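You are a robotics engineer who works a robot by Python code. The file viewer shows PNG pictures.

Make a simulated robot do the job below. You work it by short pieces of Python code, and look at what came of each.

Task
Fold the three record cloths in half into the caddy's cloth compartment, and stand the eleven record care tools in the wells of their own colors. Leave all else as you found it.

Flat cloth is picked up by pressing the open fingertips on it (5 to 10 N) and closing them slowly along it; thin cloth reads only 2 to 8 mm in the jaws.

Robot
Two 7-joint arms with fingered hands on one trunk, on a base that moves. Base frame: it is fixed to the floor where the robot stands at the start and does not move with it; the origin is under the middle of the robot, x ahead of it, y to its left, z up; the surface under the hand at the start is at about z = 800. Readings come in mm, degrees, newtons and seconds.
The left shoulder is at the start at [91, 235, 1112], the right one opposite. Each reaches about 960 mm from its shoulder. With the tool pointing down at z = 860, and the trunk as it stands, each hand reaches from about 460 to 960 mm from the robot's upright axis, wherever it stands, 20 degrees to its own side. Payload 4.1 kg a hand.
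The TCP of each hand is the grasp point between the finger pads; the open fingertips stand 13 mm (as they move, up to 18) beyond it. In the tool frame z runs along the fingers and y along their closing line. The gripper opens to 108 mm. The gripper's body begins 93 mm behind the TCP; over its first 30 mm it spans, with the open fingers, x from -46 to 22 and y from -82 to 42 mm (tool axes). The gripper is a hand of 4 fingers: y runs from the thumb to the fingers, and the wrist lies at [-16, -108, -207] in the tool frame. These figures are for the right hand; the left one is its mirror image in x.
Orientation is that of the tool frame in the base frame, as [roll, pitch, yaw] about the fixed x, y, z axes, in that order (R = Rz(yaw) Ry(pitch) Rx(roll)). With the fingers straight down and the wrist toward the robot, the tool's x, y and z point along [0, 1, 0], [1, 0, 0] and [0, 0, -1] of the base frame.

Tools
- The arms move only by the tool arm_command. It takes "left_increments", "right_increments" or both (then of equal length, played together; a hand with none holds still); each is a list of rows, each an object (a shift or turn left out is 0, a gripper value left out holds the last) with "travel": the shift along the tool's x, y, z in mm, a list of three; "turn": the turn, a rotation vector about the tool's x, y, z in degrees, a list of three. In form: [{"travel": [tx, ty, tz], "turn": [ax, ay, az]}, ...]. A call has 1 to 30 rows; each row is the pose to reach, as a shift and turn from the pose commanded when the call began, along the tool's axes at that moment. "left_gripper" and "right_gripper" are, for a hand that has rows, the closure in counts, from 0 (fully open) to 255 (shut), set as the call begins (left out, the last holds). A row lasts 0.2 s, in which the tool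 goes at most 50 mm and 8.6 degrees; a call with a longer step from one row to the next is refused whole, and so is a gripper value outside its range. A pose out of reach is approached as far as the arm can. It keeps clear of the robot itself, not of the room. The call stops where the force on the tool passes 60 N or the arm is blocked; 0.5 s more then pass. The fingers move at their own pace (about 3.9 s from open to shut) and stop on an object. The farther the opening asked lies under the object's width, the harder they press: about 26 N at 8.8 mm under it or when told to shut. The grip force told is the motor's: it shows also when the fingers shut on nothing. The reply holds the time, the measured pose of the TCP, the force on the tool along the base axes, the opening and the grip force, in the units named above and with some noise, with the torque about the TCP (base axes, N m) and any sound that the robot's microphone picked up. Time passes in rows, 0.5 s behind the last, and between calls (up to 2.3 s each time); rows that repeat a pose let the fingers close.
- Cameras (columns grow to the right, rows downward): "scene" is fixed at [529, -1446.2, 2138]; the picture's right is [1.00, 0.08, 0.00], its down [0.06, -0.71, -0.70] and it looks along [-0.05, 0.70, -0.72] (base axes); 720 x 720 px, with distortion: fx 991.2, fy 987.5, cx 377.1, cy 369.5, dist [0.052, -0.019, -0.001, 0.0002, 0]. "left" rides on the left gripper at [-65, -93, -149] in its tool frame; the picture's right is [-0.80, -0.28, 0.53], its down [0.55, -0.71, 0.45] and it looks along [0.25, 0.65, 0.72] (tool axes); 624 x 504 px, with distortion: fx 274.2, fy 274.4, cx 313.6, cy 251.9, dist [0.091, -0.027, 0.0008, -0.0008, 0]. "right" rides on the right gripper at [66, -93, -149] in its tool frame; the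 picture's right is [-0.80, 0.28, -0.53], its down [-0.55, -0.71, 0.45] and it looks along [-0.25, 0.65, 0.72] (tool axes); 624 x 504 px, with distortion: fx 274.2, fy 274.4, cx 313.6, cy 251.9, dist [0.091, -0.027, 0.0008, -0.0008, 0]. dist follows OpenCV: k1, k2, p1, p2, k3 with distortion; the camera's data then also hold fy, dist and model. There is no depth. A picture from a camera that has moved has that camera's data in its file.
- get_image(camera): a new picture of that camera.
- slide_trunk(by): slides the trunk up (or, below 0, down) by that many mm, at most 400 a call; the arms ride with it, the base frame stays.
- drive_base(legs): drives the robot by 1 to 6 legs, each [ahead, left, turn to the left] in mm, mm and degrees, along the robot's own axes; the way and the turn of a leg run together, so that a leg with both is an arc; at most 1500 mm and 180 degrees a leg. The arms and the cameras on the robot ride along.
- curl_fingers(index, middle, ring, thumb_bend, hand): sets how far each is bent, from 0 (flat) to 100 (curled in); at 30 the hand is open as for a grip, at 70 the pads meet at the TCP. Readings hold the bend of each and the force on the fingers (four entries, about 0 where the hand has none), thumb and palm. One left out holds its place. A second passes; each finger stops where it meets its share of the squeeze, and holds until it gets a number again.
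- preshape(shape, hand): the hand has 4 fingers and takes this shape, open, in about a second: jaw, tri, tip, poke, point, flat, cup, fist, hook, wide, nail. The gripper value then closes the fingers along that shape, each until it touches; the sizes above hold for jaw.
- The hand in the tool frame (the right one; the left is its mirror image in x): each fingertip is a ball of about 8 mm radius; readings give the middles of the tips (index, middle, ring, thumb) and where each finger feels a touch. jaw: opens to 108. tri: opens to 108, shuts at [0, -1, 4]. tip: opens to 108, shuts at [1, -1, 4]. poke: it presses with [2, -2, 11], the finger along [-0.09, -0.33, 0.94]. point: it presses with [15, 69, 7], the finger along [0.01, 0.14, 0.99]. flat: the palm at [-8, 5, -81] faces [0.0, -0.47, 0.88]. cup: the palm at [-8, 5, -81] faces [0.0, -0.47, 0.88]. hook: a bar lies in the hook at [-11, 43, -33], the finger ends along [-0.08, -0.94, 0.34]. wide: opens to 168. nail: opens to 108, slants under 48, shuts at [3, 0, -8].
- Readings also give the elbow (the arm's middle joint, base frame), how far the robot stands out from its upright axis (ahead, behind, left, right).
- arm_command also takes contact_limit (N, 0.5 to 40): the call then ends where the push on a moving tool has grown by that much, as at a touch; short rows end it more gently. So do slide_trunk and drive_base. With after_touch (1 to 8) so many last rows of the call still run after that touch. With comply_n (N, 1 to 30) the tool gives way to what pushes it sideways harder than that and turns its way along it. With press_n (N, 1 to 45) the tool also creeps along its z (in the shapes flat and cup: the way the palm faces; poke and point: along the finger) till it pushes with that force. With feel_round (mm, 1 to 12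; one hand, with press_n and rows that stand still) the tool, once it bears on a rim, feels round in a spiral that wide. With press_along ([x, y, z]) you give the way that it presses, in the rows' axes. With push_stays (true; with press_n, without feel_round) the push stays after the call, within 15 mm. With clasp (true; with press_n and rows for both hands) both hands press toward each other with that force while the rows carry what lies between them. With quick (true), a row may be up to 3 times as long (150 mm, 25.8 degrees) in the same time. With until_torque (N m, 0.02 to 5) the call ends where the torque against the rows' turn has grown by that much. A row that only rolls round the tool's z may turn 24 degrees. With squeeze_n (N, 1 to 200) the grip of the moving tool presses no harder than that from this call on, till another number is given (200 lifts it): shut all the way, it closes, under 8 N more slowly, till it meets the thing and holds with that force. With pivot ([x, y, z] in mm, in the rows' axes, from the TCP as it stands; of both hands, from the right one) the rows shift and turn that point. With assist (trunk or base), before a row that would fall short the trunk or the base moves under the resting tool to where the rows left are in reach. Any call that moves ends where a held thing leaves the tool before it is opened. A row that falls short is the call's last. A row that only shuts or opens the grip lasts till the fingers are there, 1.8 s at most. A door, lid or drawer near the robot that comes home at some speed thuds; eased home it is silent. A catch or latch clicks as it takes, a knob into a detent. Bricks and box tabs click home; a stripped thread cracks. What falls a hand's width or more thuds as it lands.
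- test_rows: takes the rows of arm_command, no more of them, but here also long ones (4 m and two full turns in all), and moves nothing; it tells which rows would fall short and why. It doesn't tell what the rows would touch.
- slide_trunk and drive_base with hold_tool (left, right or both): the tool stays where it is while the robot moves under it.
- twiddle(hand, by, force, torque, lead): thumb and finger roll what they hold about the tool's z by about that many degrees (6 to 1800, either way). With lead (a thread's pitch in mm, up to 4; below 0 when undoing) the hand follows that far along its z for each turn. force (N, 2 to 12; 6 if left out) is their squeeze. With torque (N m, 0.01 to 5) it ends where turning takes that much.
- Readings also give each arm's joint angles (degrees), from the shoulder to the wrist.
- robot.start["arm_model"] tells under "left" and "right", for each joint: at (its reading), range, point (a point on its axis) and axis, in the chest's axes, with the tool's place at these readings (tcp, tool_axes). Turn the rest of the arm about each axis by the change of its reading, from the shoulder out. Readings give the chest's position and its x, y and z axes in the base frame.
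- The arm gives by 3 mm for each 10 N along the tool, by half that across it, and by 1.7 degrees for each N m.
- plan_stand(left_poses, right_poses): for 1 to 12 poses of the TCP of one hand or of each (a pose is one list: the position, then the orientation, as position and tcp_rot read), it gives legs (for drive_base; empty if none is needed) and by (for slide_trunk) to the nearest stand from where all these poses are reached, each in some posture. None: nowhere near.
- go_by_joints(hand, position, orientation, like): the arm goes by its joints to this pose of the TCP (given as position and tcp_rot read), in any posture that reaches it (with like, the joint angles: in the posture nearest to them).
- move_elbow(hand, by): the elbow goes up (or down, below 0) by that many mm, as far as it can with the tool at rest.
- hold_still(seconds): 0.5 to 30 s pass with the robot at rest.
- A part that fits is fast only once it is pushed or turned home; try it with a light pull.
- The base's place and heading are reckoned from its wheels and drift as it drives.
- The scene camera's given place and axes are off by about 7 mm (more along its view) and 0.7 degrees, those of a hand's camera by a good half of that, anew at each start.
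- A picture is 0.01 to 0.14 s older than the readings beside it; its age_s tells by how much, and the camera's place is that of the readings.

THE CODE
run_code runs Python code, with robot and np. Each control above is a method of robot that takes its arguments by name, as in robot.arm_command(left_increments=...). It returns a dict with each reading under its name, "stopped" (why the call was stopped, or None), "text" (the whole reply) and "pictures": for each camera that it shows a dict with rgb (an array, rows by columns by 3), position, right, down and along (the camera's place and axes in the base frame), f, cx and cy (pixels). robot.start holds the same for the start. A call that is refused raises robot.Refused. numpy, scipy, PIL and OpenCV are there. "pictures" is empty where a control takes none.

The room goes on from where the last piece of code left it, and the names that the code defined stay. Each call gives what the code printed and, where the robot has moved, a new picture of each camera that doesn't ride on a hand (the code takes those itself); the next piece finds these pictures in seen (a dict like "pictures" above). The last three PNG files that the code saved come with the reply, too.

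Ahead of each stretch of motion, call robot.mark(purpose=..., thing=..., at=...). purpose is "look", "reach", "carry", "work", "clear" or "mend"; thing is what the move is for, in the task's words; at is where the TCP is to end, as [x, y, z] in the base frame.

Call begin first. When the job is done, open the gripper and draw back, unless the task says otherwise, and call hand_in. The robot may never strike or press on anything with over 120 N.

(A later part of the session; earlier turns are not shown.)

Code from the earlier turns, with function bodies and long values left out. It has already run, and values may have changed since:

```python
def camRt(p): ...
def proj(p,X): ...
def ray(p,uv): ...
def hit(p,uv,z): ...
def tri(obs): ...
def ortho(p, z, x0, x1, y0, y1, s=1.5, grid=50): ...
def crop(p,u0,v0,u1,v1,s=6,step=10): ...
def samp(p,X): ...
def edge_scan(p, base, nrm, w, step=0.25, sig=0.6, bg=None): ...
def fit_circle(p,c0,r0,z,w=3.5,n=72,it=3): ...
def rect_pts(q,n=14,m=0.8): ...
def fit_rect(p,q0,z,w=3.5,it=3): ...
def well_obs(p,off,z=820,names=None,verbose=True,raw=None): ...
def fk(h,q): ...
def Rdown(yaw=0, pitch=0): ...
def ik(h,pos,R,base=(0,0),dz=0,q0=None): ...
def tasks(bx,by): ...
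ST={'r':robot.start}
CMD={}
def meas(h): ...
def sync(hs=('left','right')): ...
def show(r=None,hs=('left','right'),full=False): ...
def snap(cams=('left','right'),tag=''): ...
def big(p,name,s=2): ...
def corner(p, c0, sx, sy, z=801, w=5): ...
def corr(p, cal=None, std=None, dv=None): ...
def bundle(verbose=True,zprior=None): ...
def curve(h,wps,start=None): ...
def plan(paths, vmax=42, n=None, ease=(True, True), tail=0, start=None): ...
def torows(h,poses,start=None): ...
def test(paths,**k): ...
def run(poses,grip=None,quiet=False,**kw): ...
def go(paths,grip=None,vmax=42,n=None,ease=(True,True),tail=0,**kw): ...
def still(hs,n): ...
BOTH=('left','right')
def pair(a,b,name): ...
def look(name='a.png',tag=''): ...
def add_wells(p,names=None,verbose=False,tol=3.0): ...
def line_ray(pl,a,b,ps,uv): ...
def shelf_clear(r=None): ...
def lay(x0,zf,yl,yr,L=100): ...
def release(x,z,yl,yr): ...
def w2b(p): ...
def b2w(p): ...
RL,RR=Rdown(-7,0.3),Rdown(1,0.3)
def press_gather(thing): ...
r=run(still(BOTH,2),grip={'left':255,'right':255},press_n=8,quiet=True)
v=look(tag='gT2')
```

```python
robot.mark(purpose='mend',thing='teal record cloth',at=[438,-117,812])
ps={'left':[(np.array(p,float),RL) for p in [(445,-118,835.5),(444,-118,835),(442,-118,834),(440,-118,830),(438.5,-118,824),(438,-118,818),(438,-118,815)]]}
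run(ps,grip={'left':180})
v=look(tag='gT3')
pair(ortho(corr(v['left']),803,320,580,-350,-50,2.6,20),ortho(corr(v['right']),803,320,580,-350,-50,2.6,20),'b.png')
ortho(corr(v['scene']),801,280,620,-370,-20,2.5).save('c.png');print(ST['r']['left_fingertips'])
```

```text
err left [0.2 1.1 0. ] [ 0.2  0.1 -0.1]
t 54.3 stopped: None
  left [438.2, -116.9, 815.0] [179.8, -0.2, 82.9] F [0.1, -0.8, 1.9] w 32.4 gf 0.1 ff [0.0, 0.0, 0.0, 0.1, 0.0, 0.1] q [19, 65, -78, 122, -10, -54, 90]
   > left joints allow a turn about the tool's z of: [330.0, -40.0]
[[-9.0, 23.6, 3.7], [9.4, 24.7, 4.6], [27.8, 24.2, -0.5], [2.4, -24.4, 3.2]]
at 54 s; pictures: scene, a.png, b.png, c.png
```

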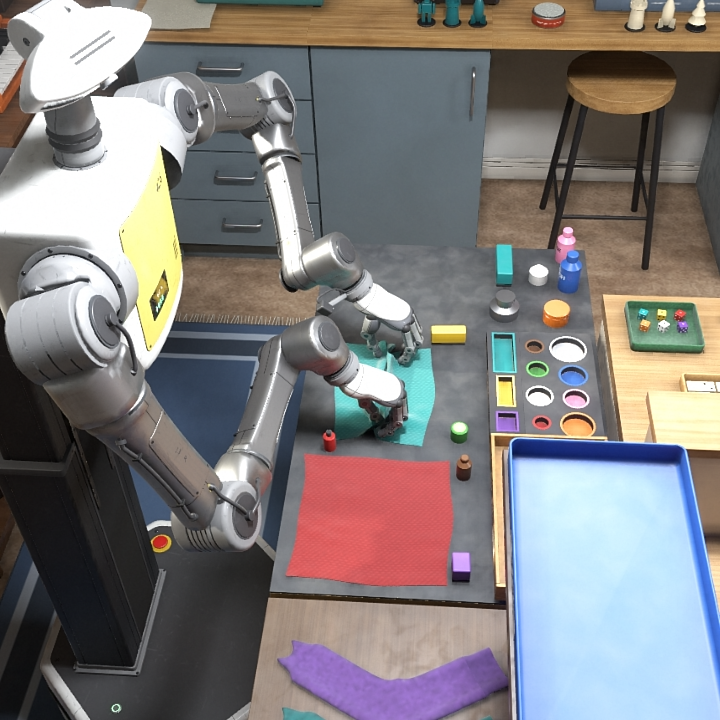

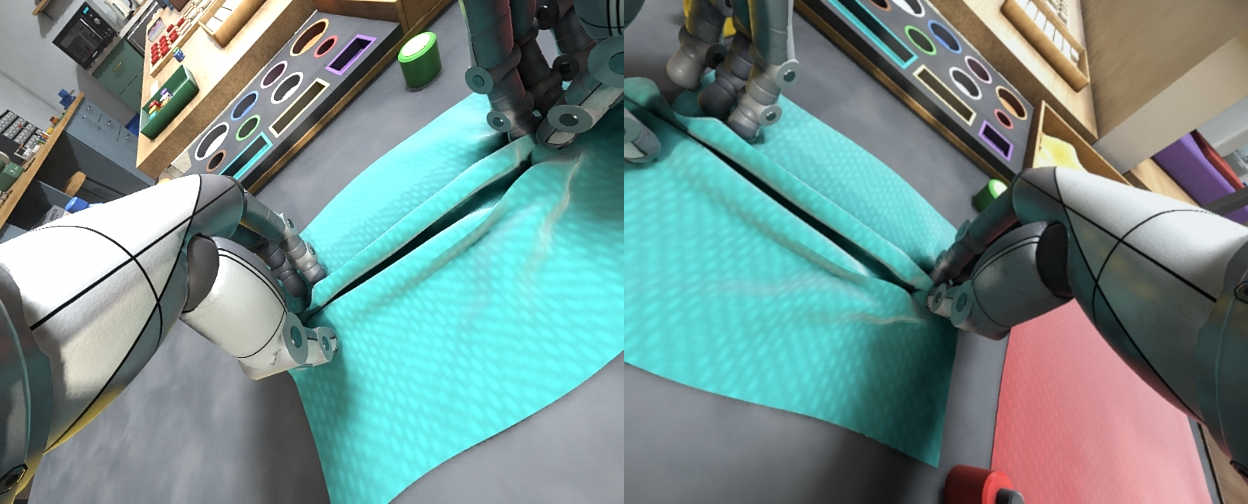

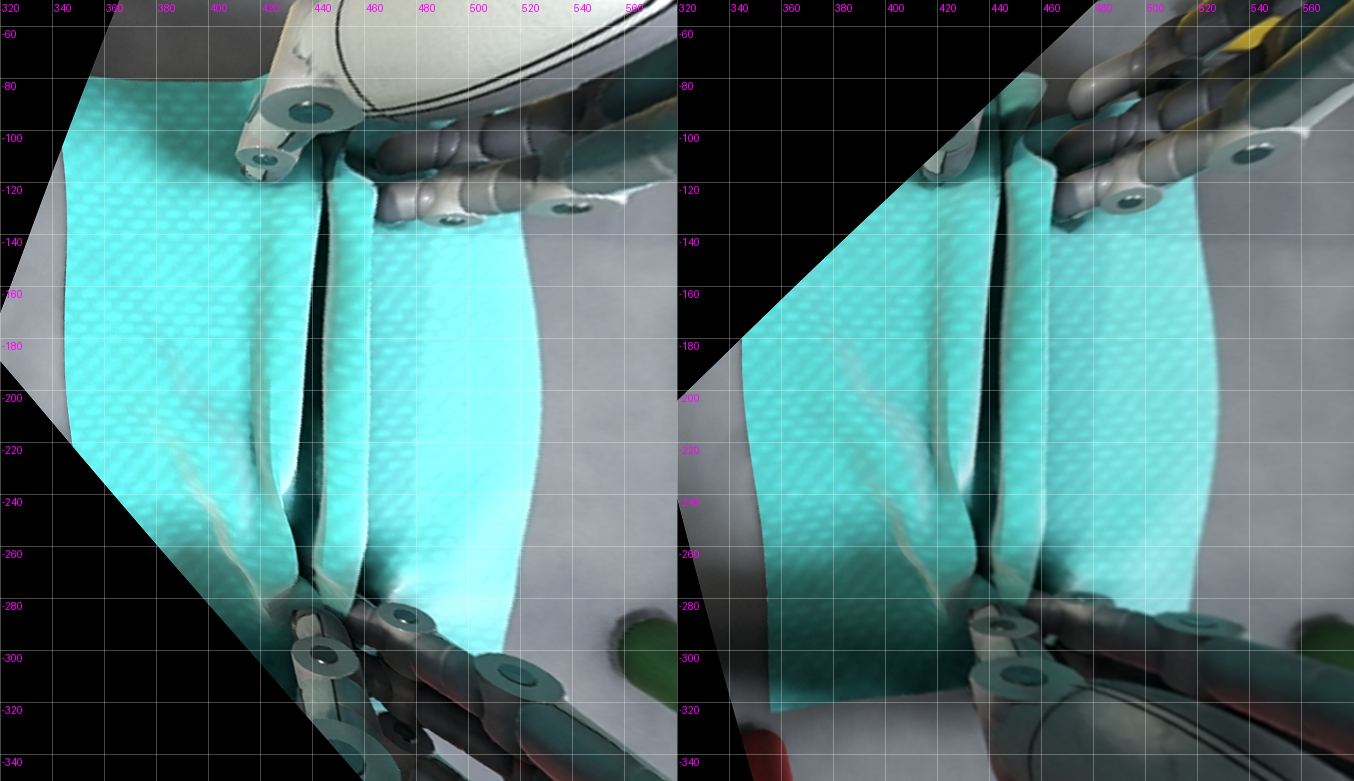

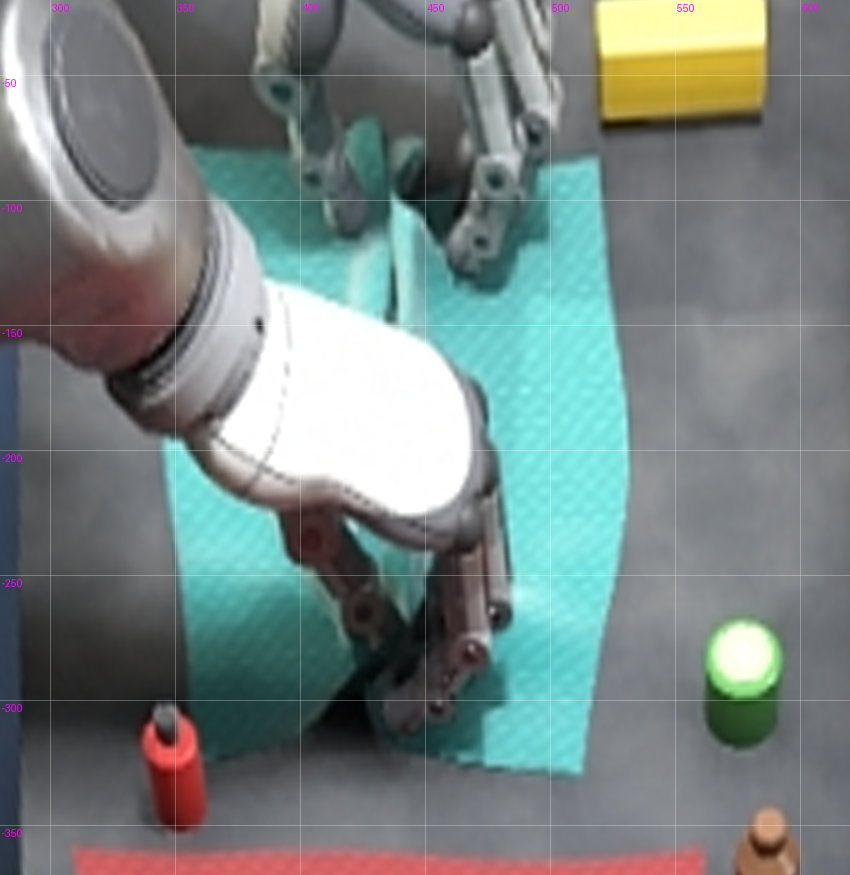

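```python
robot.mark(purpose='mend',thing='teal record cloth',at=[438,-117,812])
RL,RR=Rdown(-7,0.5),Rdown(1,0.5)
ps=plan({'left':[((438,-117,811.5),RL)],'right':[((434,-286,811.5),RR)]},n=2,ease=(False,False),tail=2)
r=run(ps,press_n=9,quiet=True); show(full=True)
r=run(still(BOTH,9),grip={'left':20,'right':15},press_n=9,quiet=True); show(full=True)
v=look(tag='flatT')
pair(ortho(corr(v['left']),803,280,600,-350,-50,2.2,20),ortho(corr(v['right']),803,280,600,-350,-50,2.2,20),'b.png')
ortho(corr(v['scene']),801,280,620,-370,-20,2.5).save('c.png')
```

```text
t 55.6 stopped: None
  left [438.6, -116.9, 813.3] [179.8, -0.1, 82.9] F [-1.1, -1.7, 10.3] w 32.9 gf 0.0 ff [0.1, 0.0, 0.0, 0.1, 0.1, 0.0] q [19, 65, -77, 121, -10, -54, 89]
    tips [[-9.0, 23.6, 3.7], [9.4, 24.7, 4.6], [27.8, 24.2, -0.5], [2.4, -24.4, 3.2]] M [0.04, 0.07, 0.06]
  right [433.4, -286.5, 814.8] [179.8, -0.1, 90.9] F [2.2, 0.1, 9.0] w 0.0 gf 25.9 ff [0.0, 0.0, 0.0, 0.0, 0.0, 0.0] q [20, 4, -75, 98, -17, -90, 79]
    tips [[6.9, 10.7, 4.8], [-10.0, 7.3, 3.8], [-26.8, 1.1, -0.5], [1.9, -2.3, 2.1]] M [0.1, 0.26, 0.16]
   > left_mean force: [-0.8, -1.38, 10.55]
   > right_mean force: [2.17, -0.47, 11.25]
   > left joints allow a turn about the tool's z of: [330.0, -40.0]
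   > right joints allow a turn about the tool's z of: [20.0, -110.0]
t 59.1 stopped: None
  left [438.9, -116.4, 812.5] [179.6, -0.2, 82.9] F [0.9, -1.0, 10.1] w 97.7 gf 1.6 ff [0.0, 0.0, 0.0, 0.1, 0.1, 0.0] q [19, 65, -77, 121, -10, -54, 89]
    tips [[-7.8, 52.8, 4.9], [9.2, 60.5, 4.0], [28.4, 51.7, -0.2], [6.3, -51.2, 4.2]] M [0.09, 0.05, 0.02]
  right [433.7, -286.4, 812.4] [179.5, 0.4, 90.9] F [2.2, -1.0, 8.0] w 98.6 gf 0.6 ff [0.0, 0.0, 0.0, 0.1, 0.0, 0.0] q [20, 4, -75, 97, -17, -90, 79]
    tips [[9.5, 56.2, 4.3], [-10.4, 58.2, 3.6], [-26.8, 50.7, -0.7], [-7.6, -55.9, 3.1]] M [0.11, 0.18, 0.31]
   > left_mean force: [-0.57, 0.39, 9.67]
   > right_mean force: [1.84, -1.36, 9.08]
   > left joints allow a turn about the tool's z of: [330.0, -40.0]
   > right joints allow a turn about the tool's z of: [20.0, -110.0]
at 59 s; pictures: scene, a.png, b.png, c.png
```

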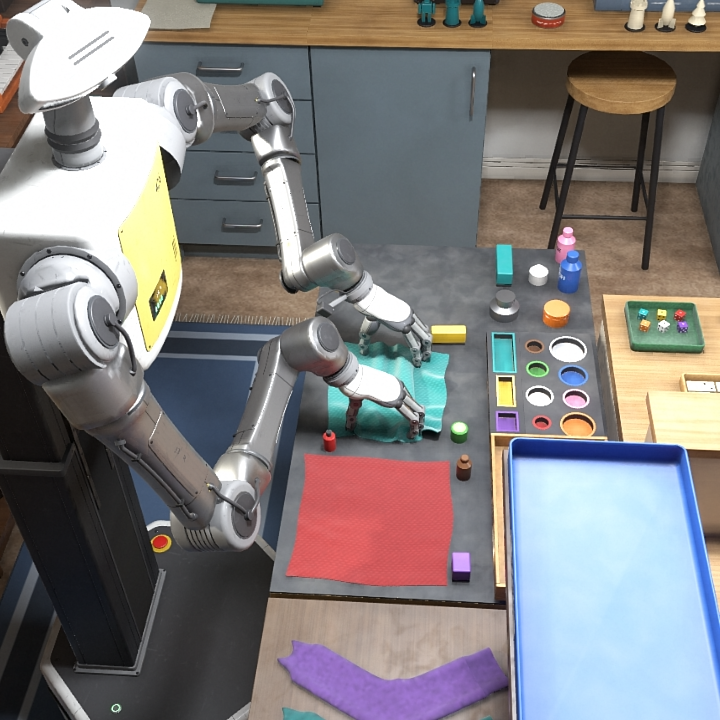

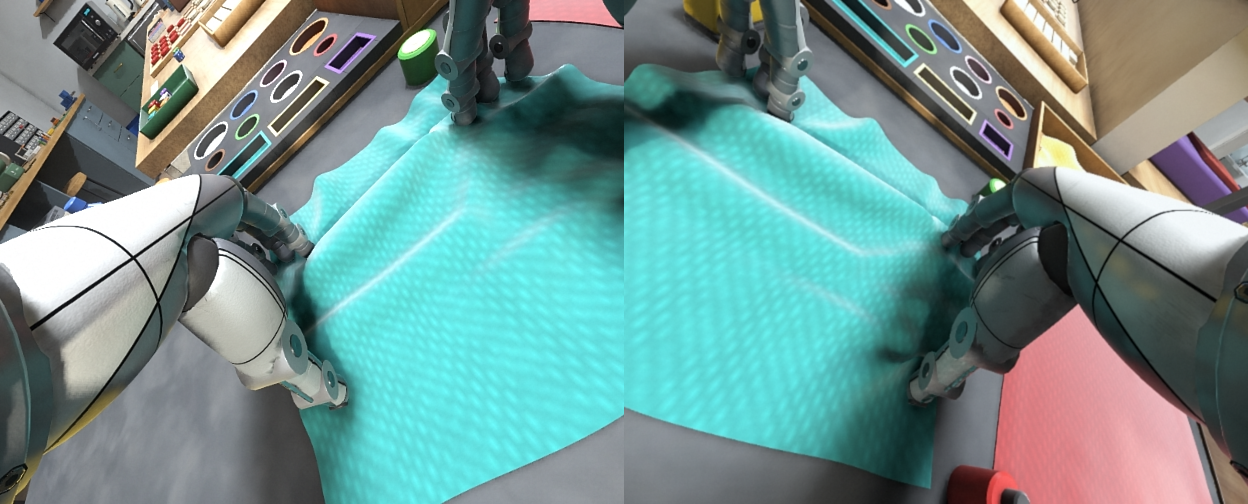

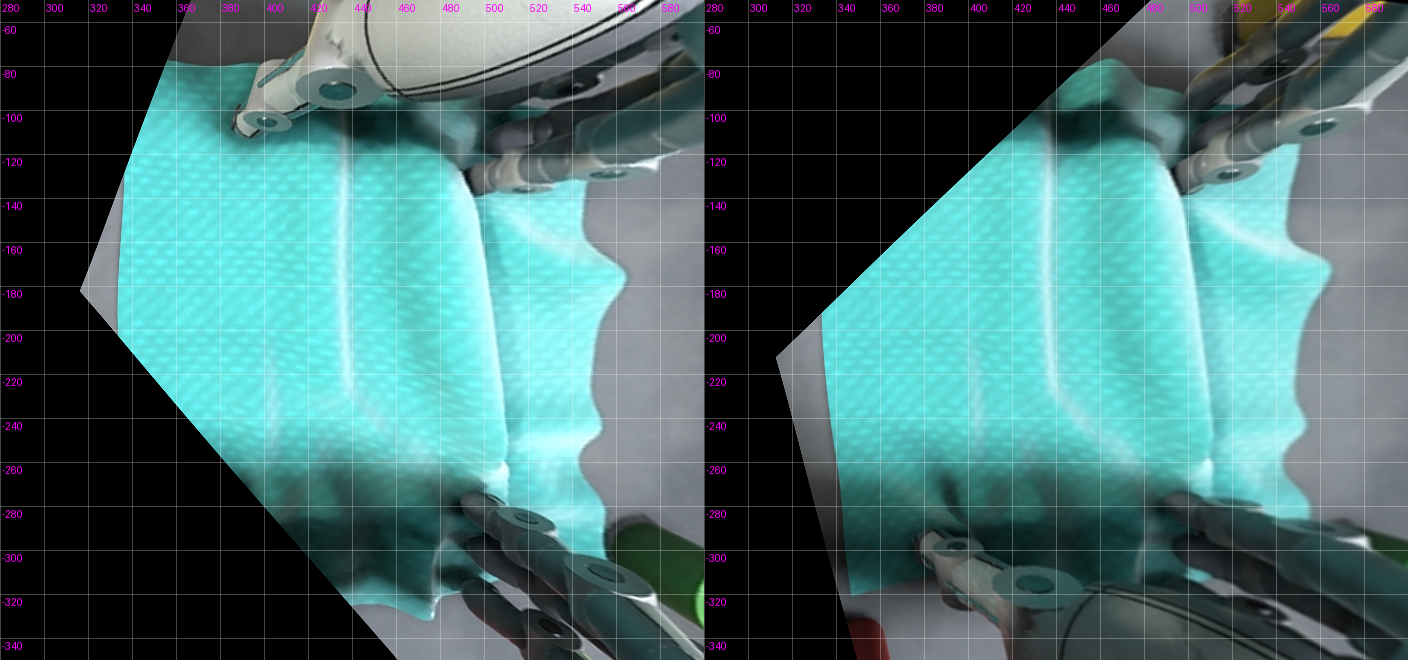

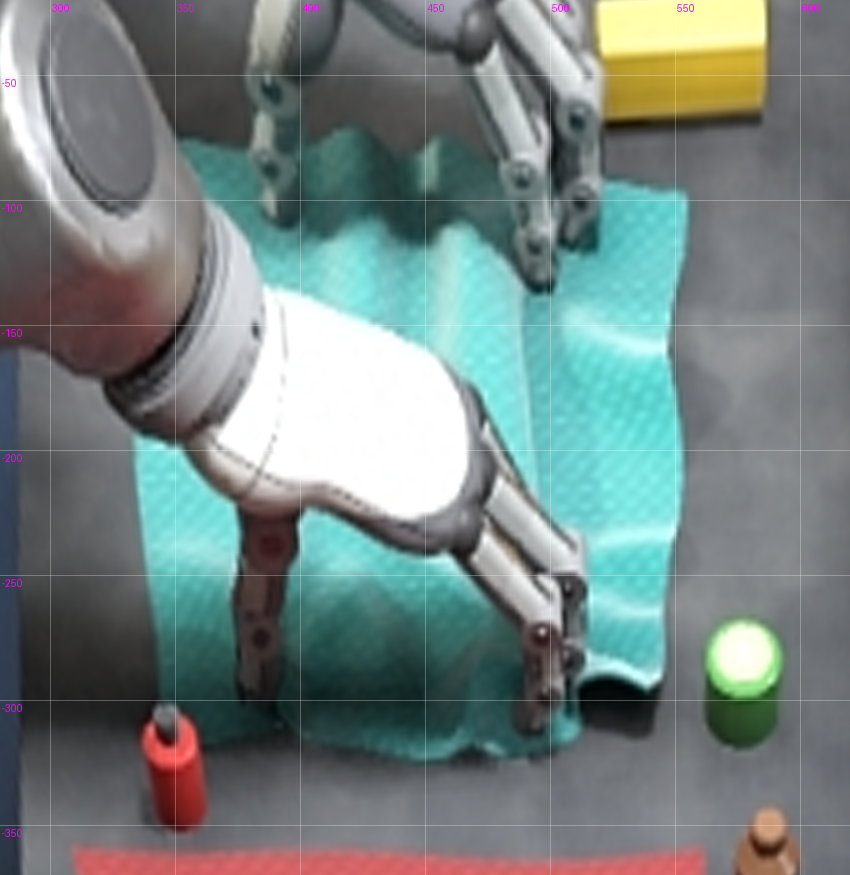

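```python
robot.mark(purpose='mend',thing='teal record cloth',at=[478,-120,818])
ps={}
for h,yaw,dx,dy in (('left',-7,36,-5),('right',1,40,-3)):
    p0,R0=CMD[h]; tip=np.array([0,56,4.]); T=p0+R0@tip; L=[]
    for pit,s in [(-2,0),(-5,0),(-6,.08),(-6,.22),(-6,.38),(-6,.54),(-6,.7),(-6,.85),(-6,.95),(-6,1)]:
        R=Rdown(yaw,pit); L.append((T+[dx*s,dy*s,0]-R@tip,R))
    ps[h]=L
r=run(ps,press_n=7,quiet=True); show(full=True)
v=look(tag='flatT2')
pair(ortho(corr(v['left']),803,300,620,-350,-50,2.2,20),ortho(corr(v['right']),803,300,620,-350,-50,2.2,20),'b.png')
ortho(corr(v['scene']),801,280,620,-370,-20,2.5).save('c.png')
```

```text
t 61.6 stopped: None
  left [474.3, -121.7, 818.6] [-174.7, 0.2, 83.3] F [-6.8, 1.0, 10.1] w 101.8 gf 0.1 ff [0.0, 0.1, 0.1, 0.1, 0.0, 0.1] q [27, 64, -78, 120, 5, -55, 83]
    tips [[-9.1, 56.8, 4.2], [8.9, 62.5, 4.0], [28.0, 57.0, 0.8], [7.0, -57.1, 2.5]] M [0.0, -0.69, 0.11]
  right [473.5, -289.2, 819.2] [-174.2, 0.0, 91.0] F [-2.5, -0.4, 6.3] w 105.3 gf 0.0 ff [0.0, 0.0, 0.0, 0.1, 0.0, 0.0] q [24, 3, -67, 94, -7, -90, 73]
    tips [[8.4, 58.1, 5.0], [-9.0, 64.0, 3.8], [-27.3, 58.5, -0.2], [-7.3, -58.3, 3.1]] M [-0.22, -0.11, 0.2]
   > left joints allow a turn about the tool's z of: [280.0, -40.0]
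   > right joints allow a turn about the tool's z of: [20.0, -250.0]
at 62 s; pictures: scene, a.png, b.png, c.png
```

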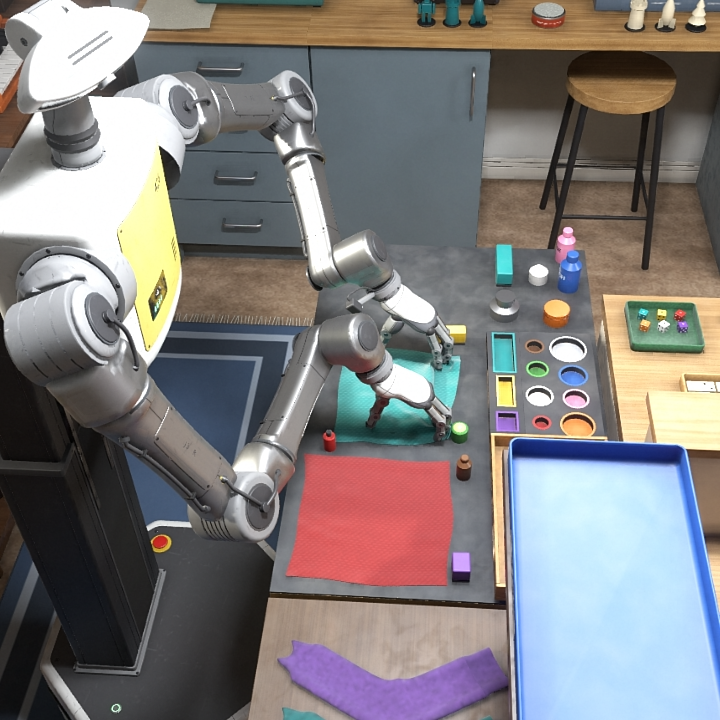

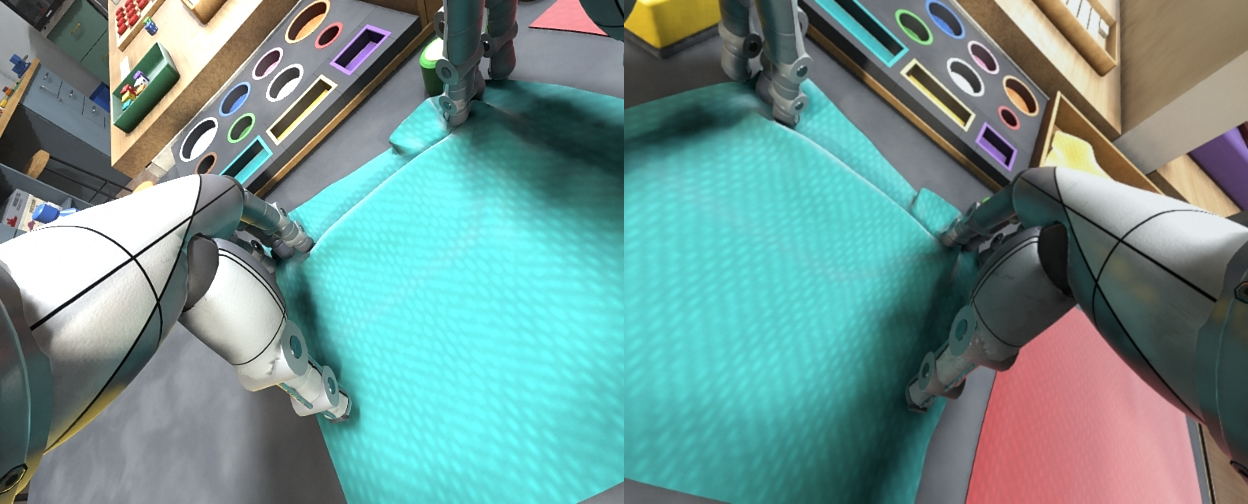

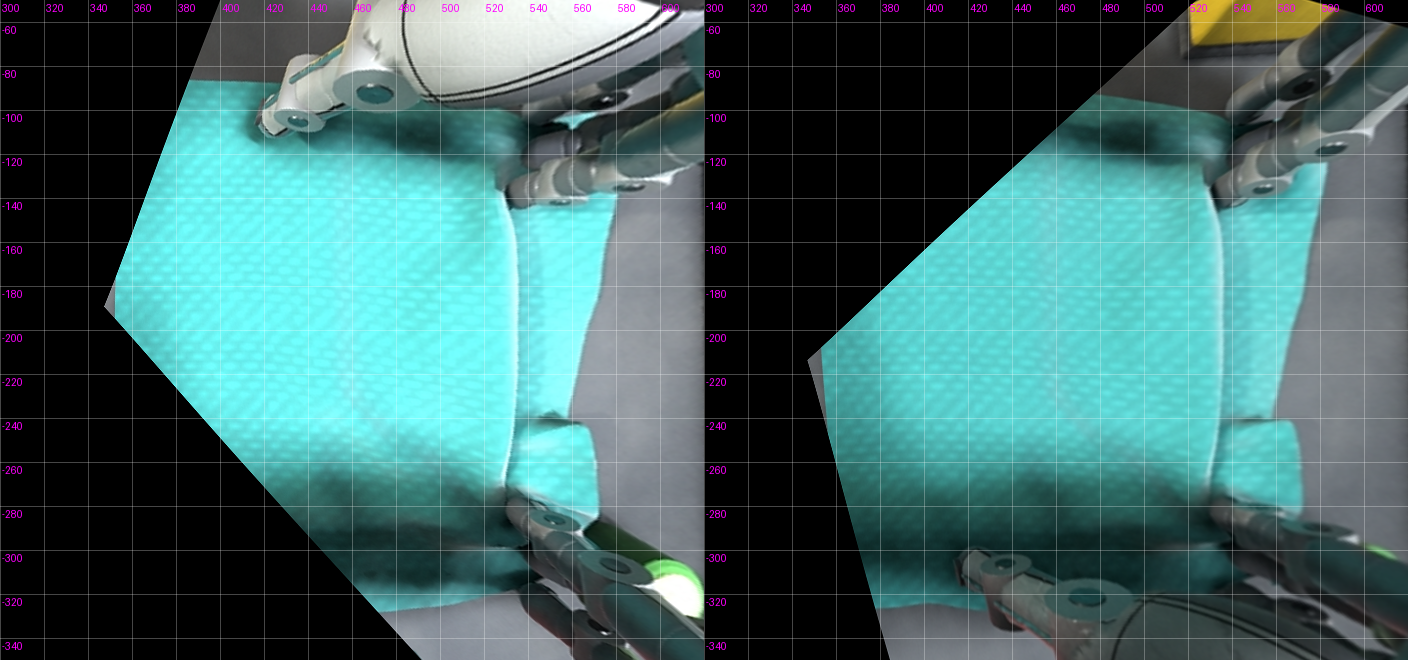

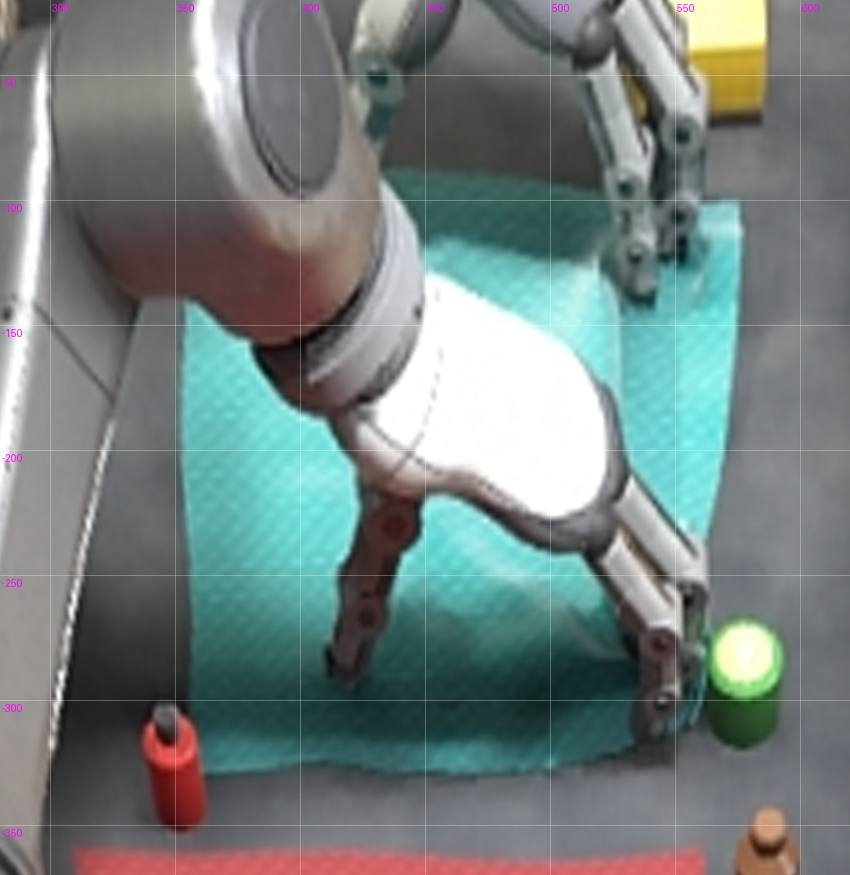

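```python
RL,RR=Rdown(-5,0),Rdown(5,0)
tl,tr=w2b((484,-125,817)),w2b((486,-293,817))
robot.mark(purpose='mend',thing='teal record cloth',at=list(tl))
ps=plan({'left':[(CMD['left'][0]+[1,0,14],Rdown(-6,-4)),(tl+[0,0,14],RL),(tl,RL)],'right':[(CMD['right'][0]+[1,0,14],Rdown(2,-4)),(tr+[0,0,14],RR),(tr,RR)]},n=9,ease=(False,True))
run(ps,grip={'left':122,'right':122})
def press_feed(thing,dx=-24,g=190):
    robot.mark(purpose='work',thing=thing,at=list(CMD['left'][0]*[1,1,0]+[dx,0,812]))
    base={h:(CMD[h][0].copy(),CMD[h][1]) for h in BOTH}
    ps=plan({h:[(base[h][0]*[1,1,0]+[0,0,811.5],base[h][1])] for h in BOTH},n=2,ease=(False,False),tail=2)
    r=run(ps,press_n=9,quiet=True); show(full=True)
    if min(r['left_ft_force'][2],r['right_ft_force'][2])>5:
        ps=plan({h:[(CMD[h][0]+[dx,0,0],CMD[h][1])] for h in BOTH},n=6,ease=(False,False))
        r=run(ps,grip={'left':g,'right':g},press_n=9,quiet=True); show(full=True)
press_feed('teal record cloth')
v=look(tag='gT4')
pair(ortho(corr(v['left']),803,320,600,-350,-50,2.4,20),ortho(corr(v['right']),803,320,600,-350,-50,2.4,20),'b.png')
ortho(corr(v['scene']),801,280,620,-370,-20,2.5).save('c.png')
```

```text
err left [ 1.2  0.4 -2.6] [-0.   0.8 -0.2]
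  err right [ 0.4 -0.4 -1.9] [ 0.3  0.4 -0.1]
t 63.9 stopped: None
  left [485.3, -122.3, 814.4] [-179.2, 0.1, 84.8] F [-0.9, -0.3, 2.0] w 55.6 gf 0.1 ff [0.0, 0.0, 0.1, 0.0, 0.0, 0.1] q [24, 62, -76, 118, -2, -54, 86]
  right [486.1, -291.1, 815.1] [-179.6, -0.3, 94.9] F [-0.7, 0.5, 4.0] w 56.2 gf 0.0 ff [0.0, 0.0, 0.1, 0.0, 0.0, 0.1] q [24, 5, -70, 94, -12, -84, 73]
   > left joints allow a turn about the tool's z of: [340.0, -40.0]
   > right joints allow a turn about the tool's z of: [30.0, -260.0]
t 65.2 stopped: None
  left [485.1, -122.8, 813.2] [-179.9, 0.1, 84.8] F [-0.7, -0.8, 9.2] w 56.2 gf 0.1 ff [0.1, 0.0, 0.0, 0.1, 0.0, 0.1] q [23, 62, -75, 117, -3, -54, 87]
    tips [[-8.5, 36.2, 4.0], [10.1, 35.6, 4.1], [28.0, 35.9, -0.6], [2.9, -36.4, 3.4]] M [0.16, -0.57, 0.01]
  right [486.7, -291.5, 813.6] [179.8, -0.4, 94.8] F [-0.1, 0.4, 10.7] w 56.4 gf 0.1 ff [0.0, 0.0, 0.0, 0.1, 0.1, 0.0] q [24, 5, -70, 94, -12, -84, 73]
    tips [[9.0, 36.2, 4.1], [-9.8, 35.6, 2.8], [-26.4, 36.8, 0.4], [-2.3, -36.7, 3.2]] M [-0.17, -0.04, 0.24]
   > left_mean force: [-1.13, -0.24, 10.58]
   > right_mean force: [0.13, 0.29, 11.46]
   > left joints allow a turn about the tool's z of: [340.0, -40.0]
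   > right joints allow a turn about the tool's z of: [20.0, -260.0]
t 67.0 stopped: None
  left [463.9, -122.1, 813.2] [-180.0, 0.1, 85.0] F [5.9, 2.2, 13.7] w 16.5 gf 1.9 ff [0.3, 0.1, 0.0, 0.1, 0.1, 0.1] q [20, 63, -75, 119, -6, -55, 88]
    tips [[-6.6, 18.0, 4.2], [9.4, 15.6, 3.8], [28.0, 13.4, 2.0], [-0.5, -10.0, 1.9]] M [0.06, -0.12, 0.1]
  right [463.5, -291.1, 812.7] [-180.0, -0.4, 94.9] F [4.2, -2.1, 11.4] w 18.6 gf 2.2 ff [0.0, 0.0, 0.1, 0.0, 0.0, 0.0] q [21, 6, -71, 96, -14, -85, 74]
    tips [[7.7, 15.5, 2.4], [-10.2, 15.7, 2.8], [-26.6, 12.1, -0.2], [1.1, -11.4, -0.1]] M [0.21, 0.15, 0.2]
   > left_touch: [[-12.5, 20.6, 12.9], -, -, -]
   > left joints allow a turn about the tool's z of: [340.0, -40.0]
   > right joints allow a turn about the tool's z of: [20.0, -100.0]
at 67 s; pictures: scene, a.png, b.png, c.png
```

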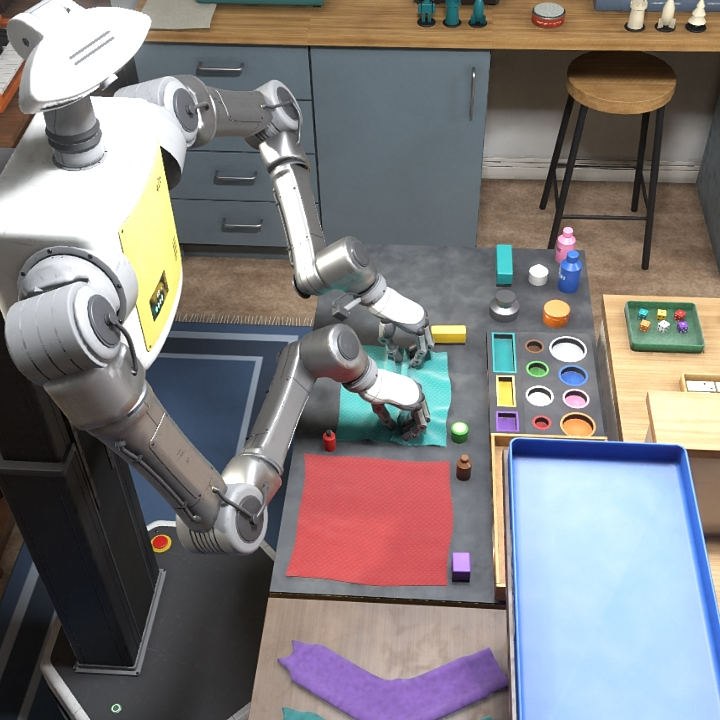

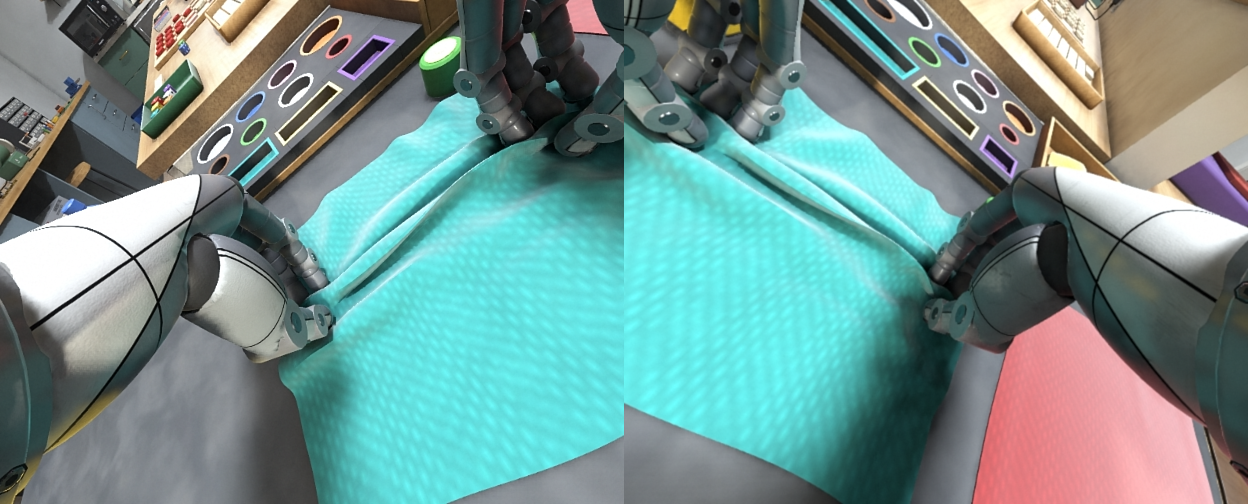

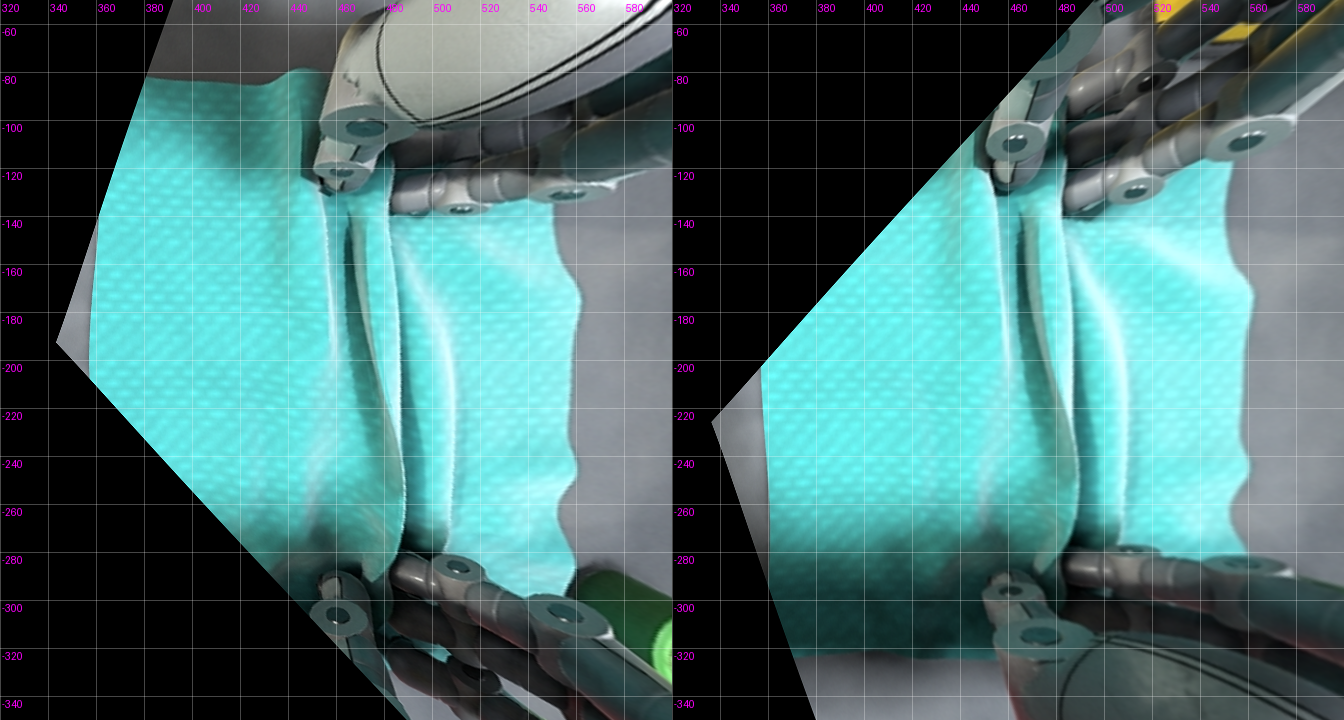

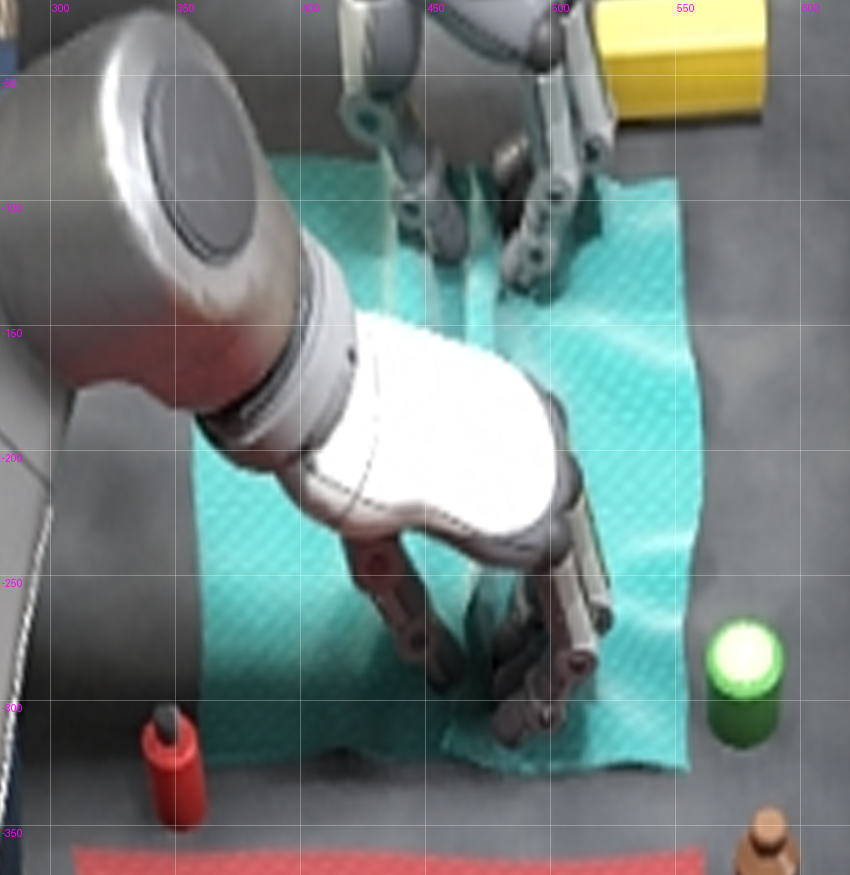

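```python
robot.mark(purpose='work',thing='teal record cloth',at=list(CMD['left'][0]))
r=run(still(BOTH,2),grip={'left':255,'right':255},press_n=8,quiet=True); show(full=True)
v=look('b.png',tag='gT5')
if not r['stopped'] and min(r['left_grip_width'],r['right_grip_width'])>1:
    pl,pr=CMD['left'][0].copy(),CMD['right'][0].copy()
    pa={'left':[((pl[0],pl[1]-1,905),Rdown(-5)),((500,pl[1]-31,975),Rdown(-5))],'right':[((pr[0],pr[1]+1,905),Rdown(5)),((500,pr[1]-29,975),Rdown(5))]}
    robot.mark(purpose='carry',thing='teal record cloth',at=[500,pl[1]-31,975])
    go(pa,vmax=22)
    v=look(tag='hangT'); crop(v['scene'],330,240,520,450,5,20).save('c.png')
```

```text
t 68.2 stopped: None
  left [462.2, -121.4, 812.6] [-179.6, 0.1, 85.0] F [3.6, 1.3, 6.9] w 10.8 gf 26.4 ff [0.0, 0.0, 0.0, 0.1, 0.0, 0.0] q [20, 63, -75, 120, -5, -55, 87]
    tips [[-9.7, 14.2, 2.6], [10.1, 11.3, 2.7], [26.5, 9.1, 0.5], [-3.0, 1.2, -2.1]] M [0.06, -0.01, 0.13]
  right [462.3, -290.5, 813.2] [-179.7, -0.4, 95.3] F [2.4, -2.0, 7.4] w 8.6 gf 25.8 ff [0.1, 0.1, 0.0, 0.0, 0.1, 0.0] q [21, 6, -71, 96, -14, -85, 73]
    tips [[8.1, 13.0, 3.9], [-10.1, 9.5, 3.4], [-27.7, 7.4, 0.0], [1.7, -2.0, -1.3]] M [0.14, 0.18, 0.24]
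   > left_mean force: [4.03, 0.79, 7.32]
   > right_mean force: [3.35, -1.69, 6.96]
   > left joints allow a turn about the tool's z of: [340.0, -40.0]
   > right joints allow a turn about the tool's z of: [20.0, -100.0]
  err left [-0.9 -0.6 -3.4] [-0.1  0.4 -0.1]
  err right [ 0.6  0.1 -2.4] [-0.1  0.1 -0.3]
t 71.1 stopped: None
  left [499.1, -153.0, 971.6] [-179.6, 0.1, 84.9] F [-1.3, 1.3, -0.5] w 5.9 gf 26.0 ff [0.0, 0.1, 0.1, 0.0, 0.1, 0.1] q [36, 69, -70, 139, 16, -72, 83]
  right [500.6, -319.4, 972.6] [-179.9, 0.1, 94.7] F [0.5, 0.1, 1.1] w 5.1 gf 26.5 ff [0.1, 0.0, 0.1, 0.0, 0.0, 0.1] q [30, 4, -59, 114, -6, -107, 62]
   > left joints allow a turn about the tool's z of: [60.0, -40.0]
   > right joints allow a turn about the tool's z of: [20.0, -270.0]
at 71 s; pictures: scene, b.png, a.png, c.png
```

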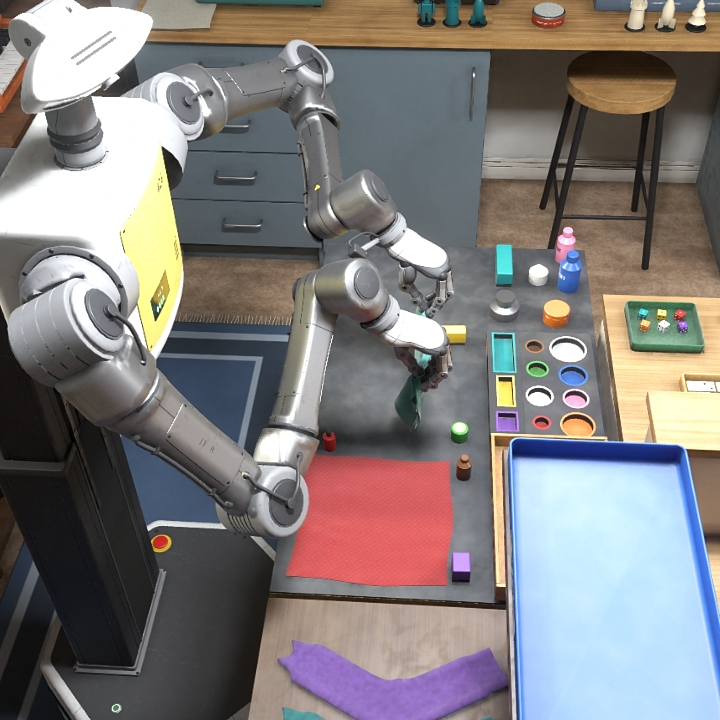

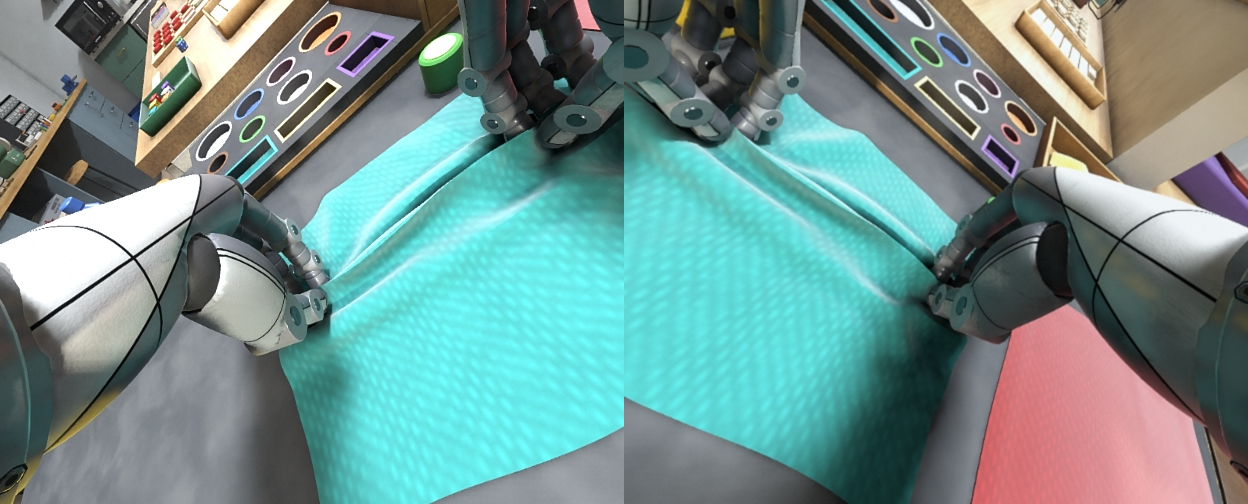

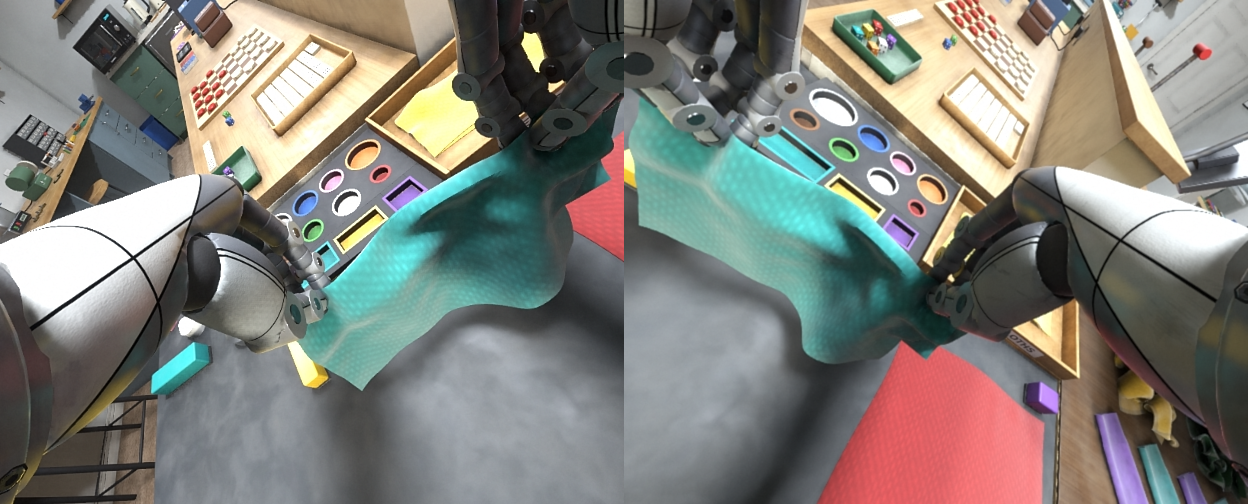

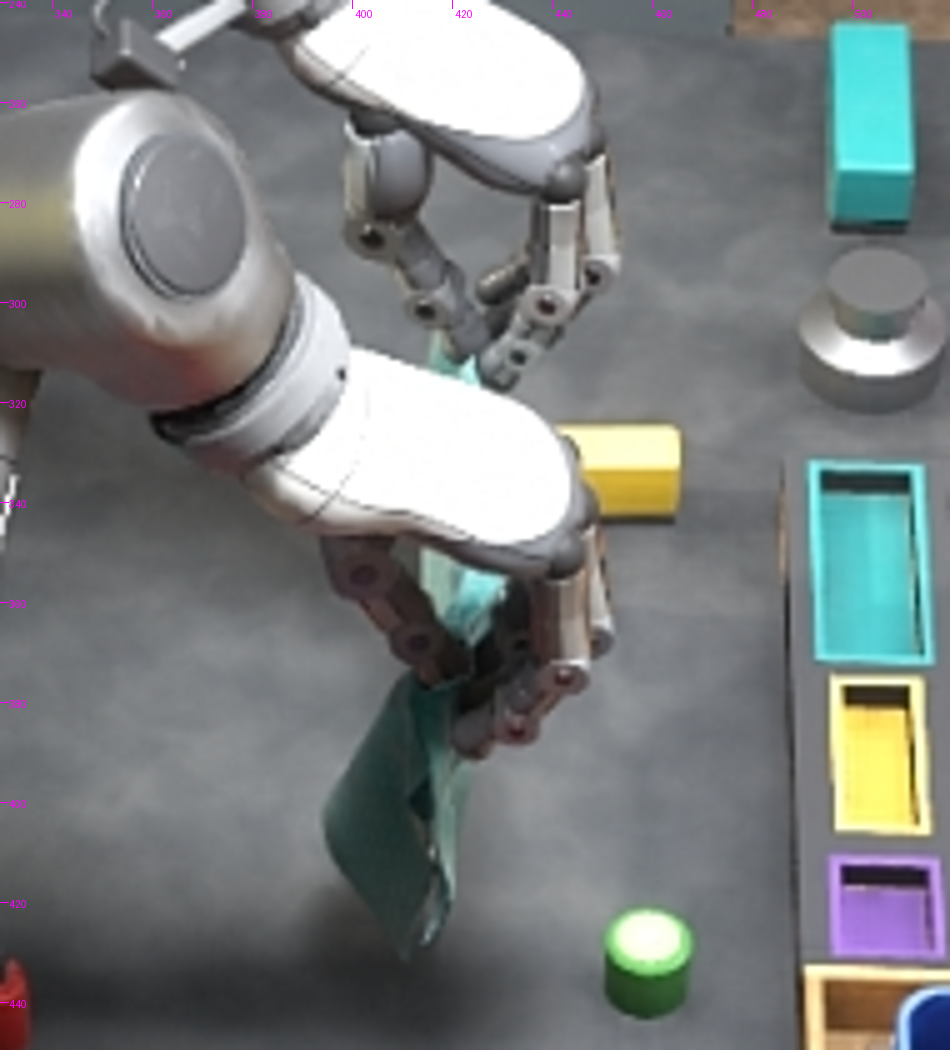

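```python
Lc,Rc,Sn=corr(v['left']),corr(v['right']),corr(v['scene'])
print(tri([(Lc,(362,390)),(Rc,(15,225))]));print(tri([(Lc,(608,182)),(Rc,(303,358)),(Sn,(411,431))]));print(tri([(Rc,(303,358)),(Sn,(411,431))]))
big(v['left'],'a.png');big(v['right'],'b.png')
pair(ortho(Lc,822.8,600,860,-650,-20,1.8,20),ortho(Rc,822.8,600,860,-650,-20,1.8,20),'c.png')
```

```text
(array([ 480.52101619, -117.22458577,  843.98284119]), [1.7566052533871066, 1.7566052533872871])
(array([ 499.36051549, -365.64009368,  884.19434929]), [1.8934688179978927, 3.827182670471878, 4.915861183548047])
(array([ 498.65576162, -366.74284614,  885.46499475]), [4.231212709076754, 4.231212709076716])
at 71 s; pictures: a.png, b.png, c.png
```

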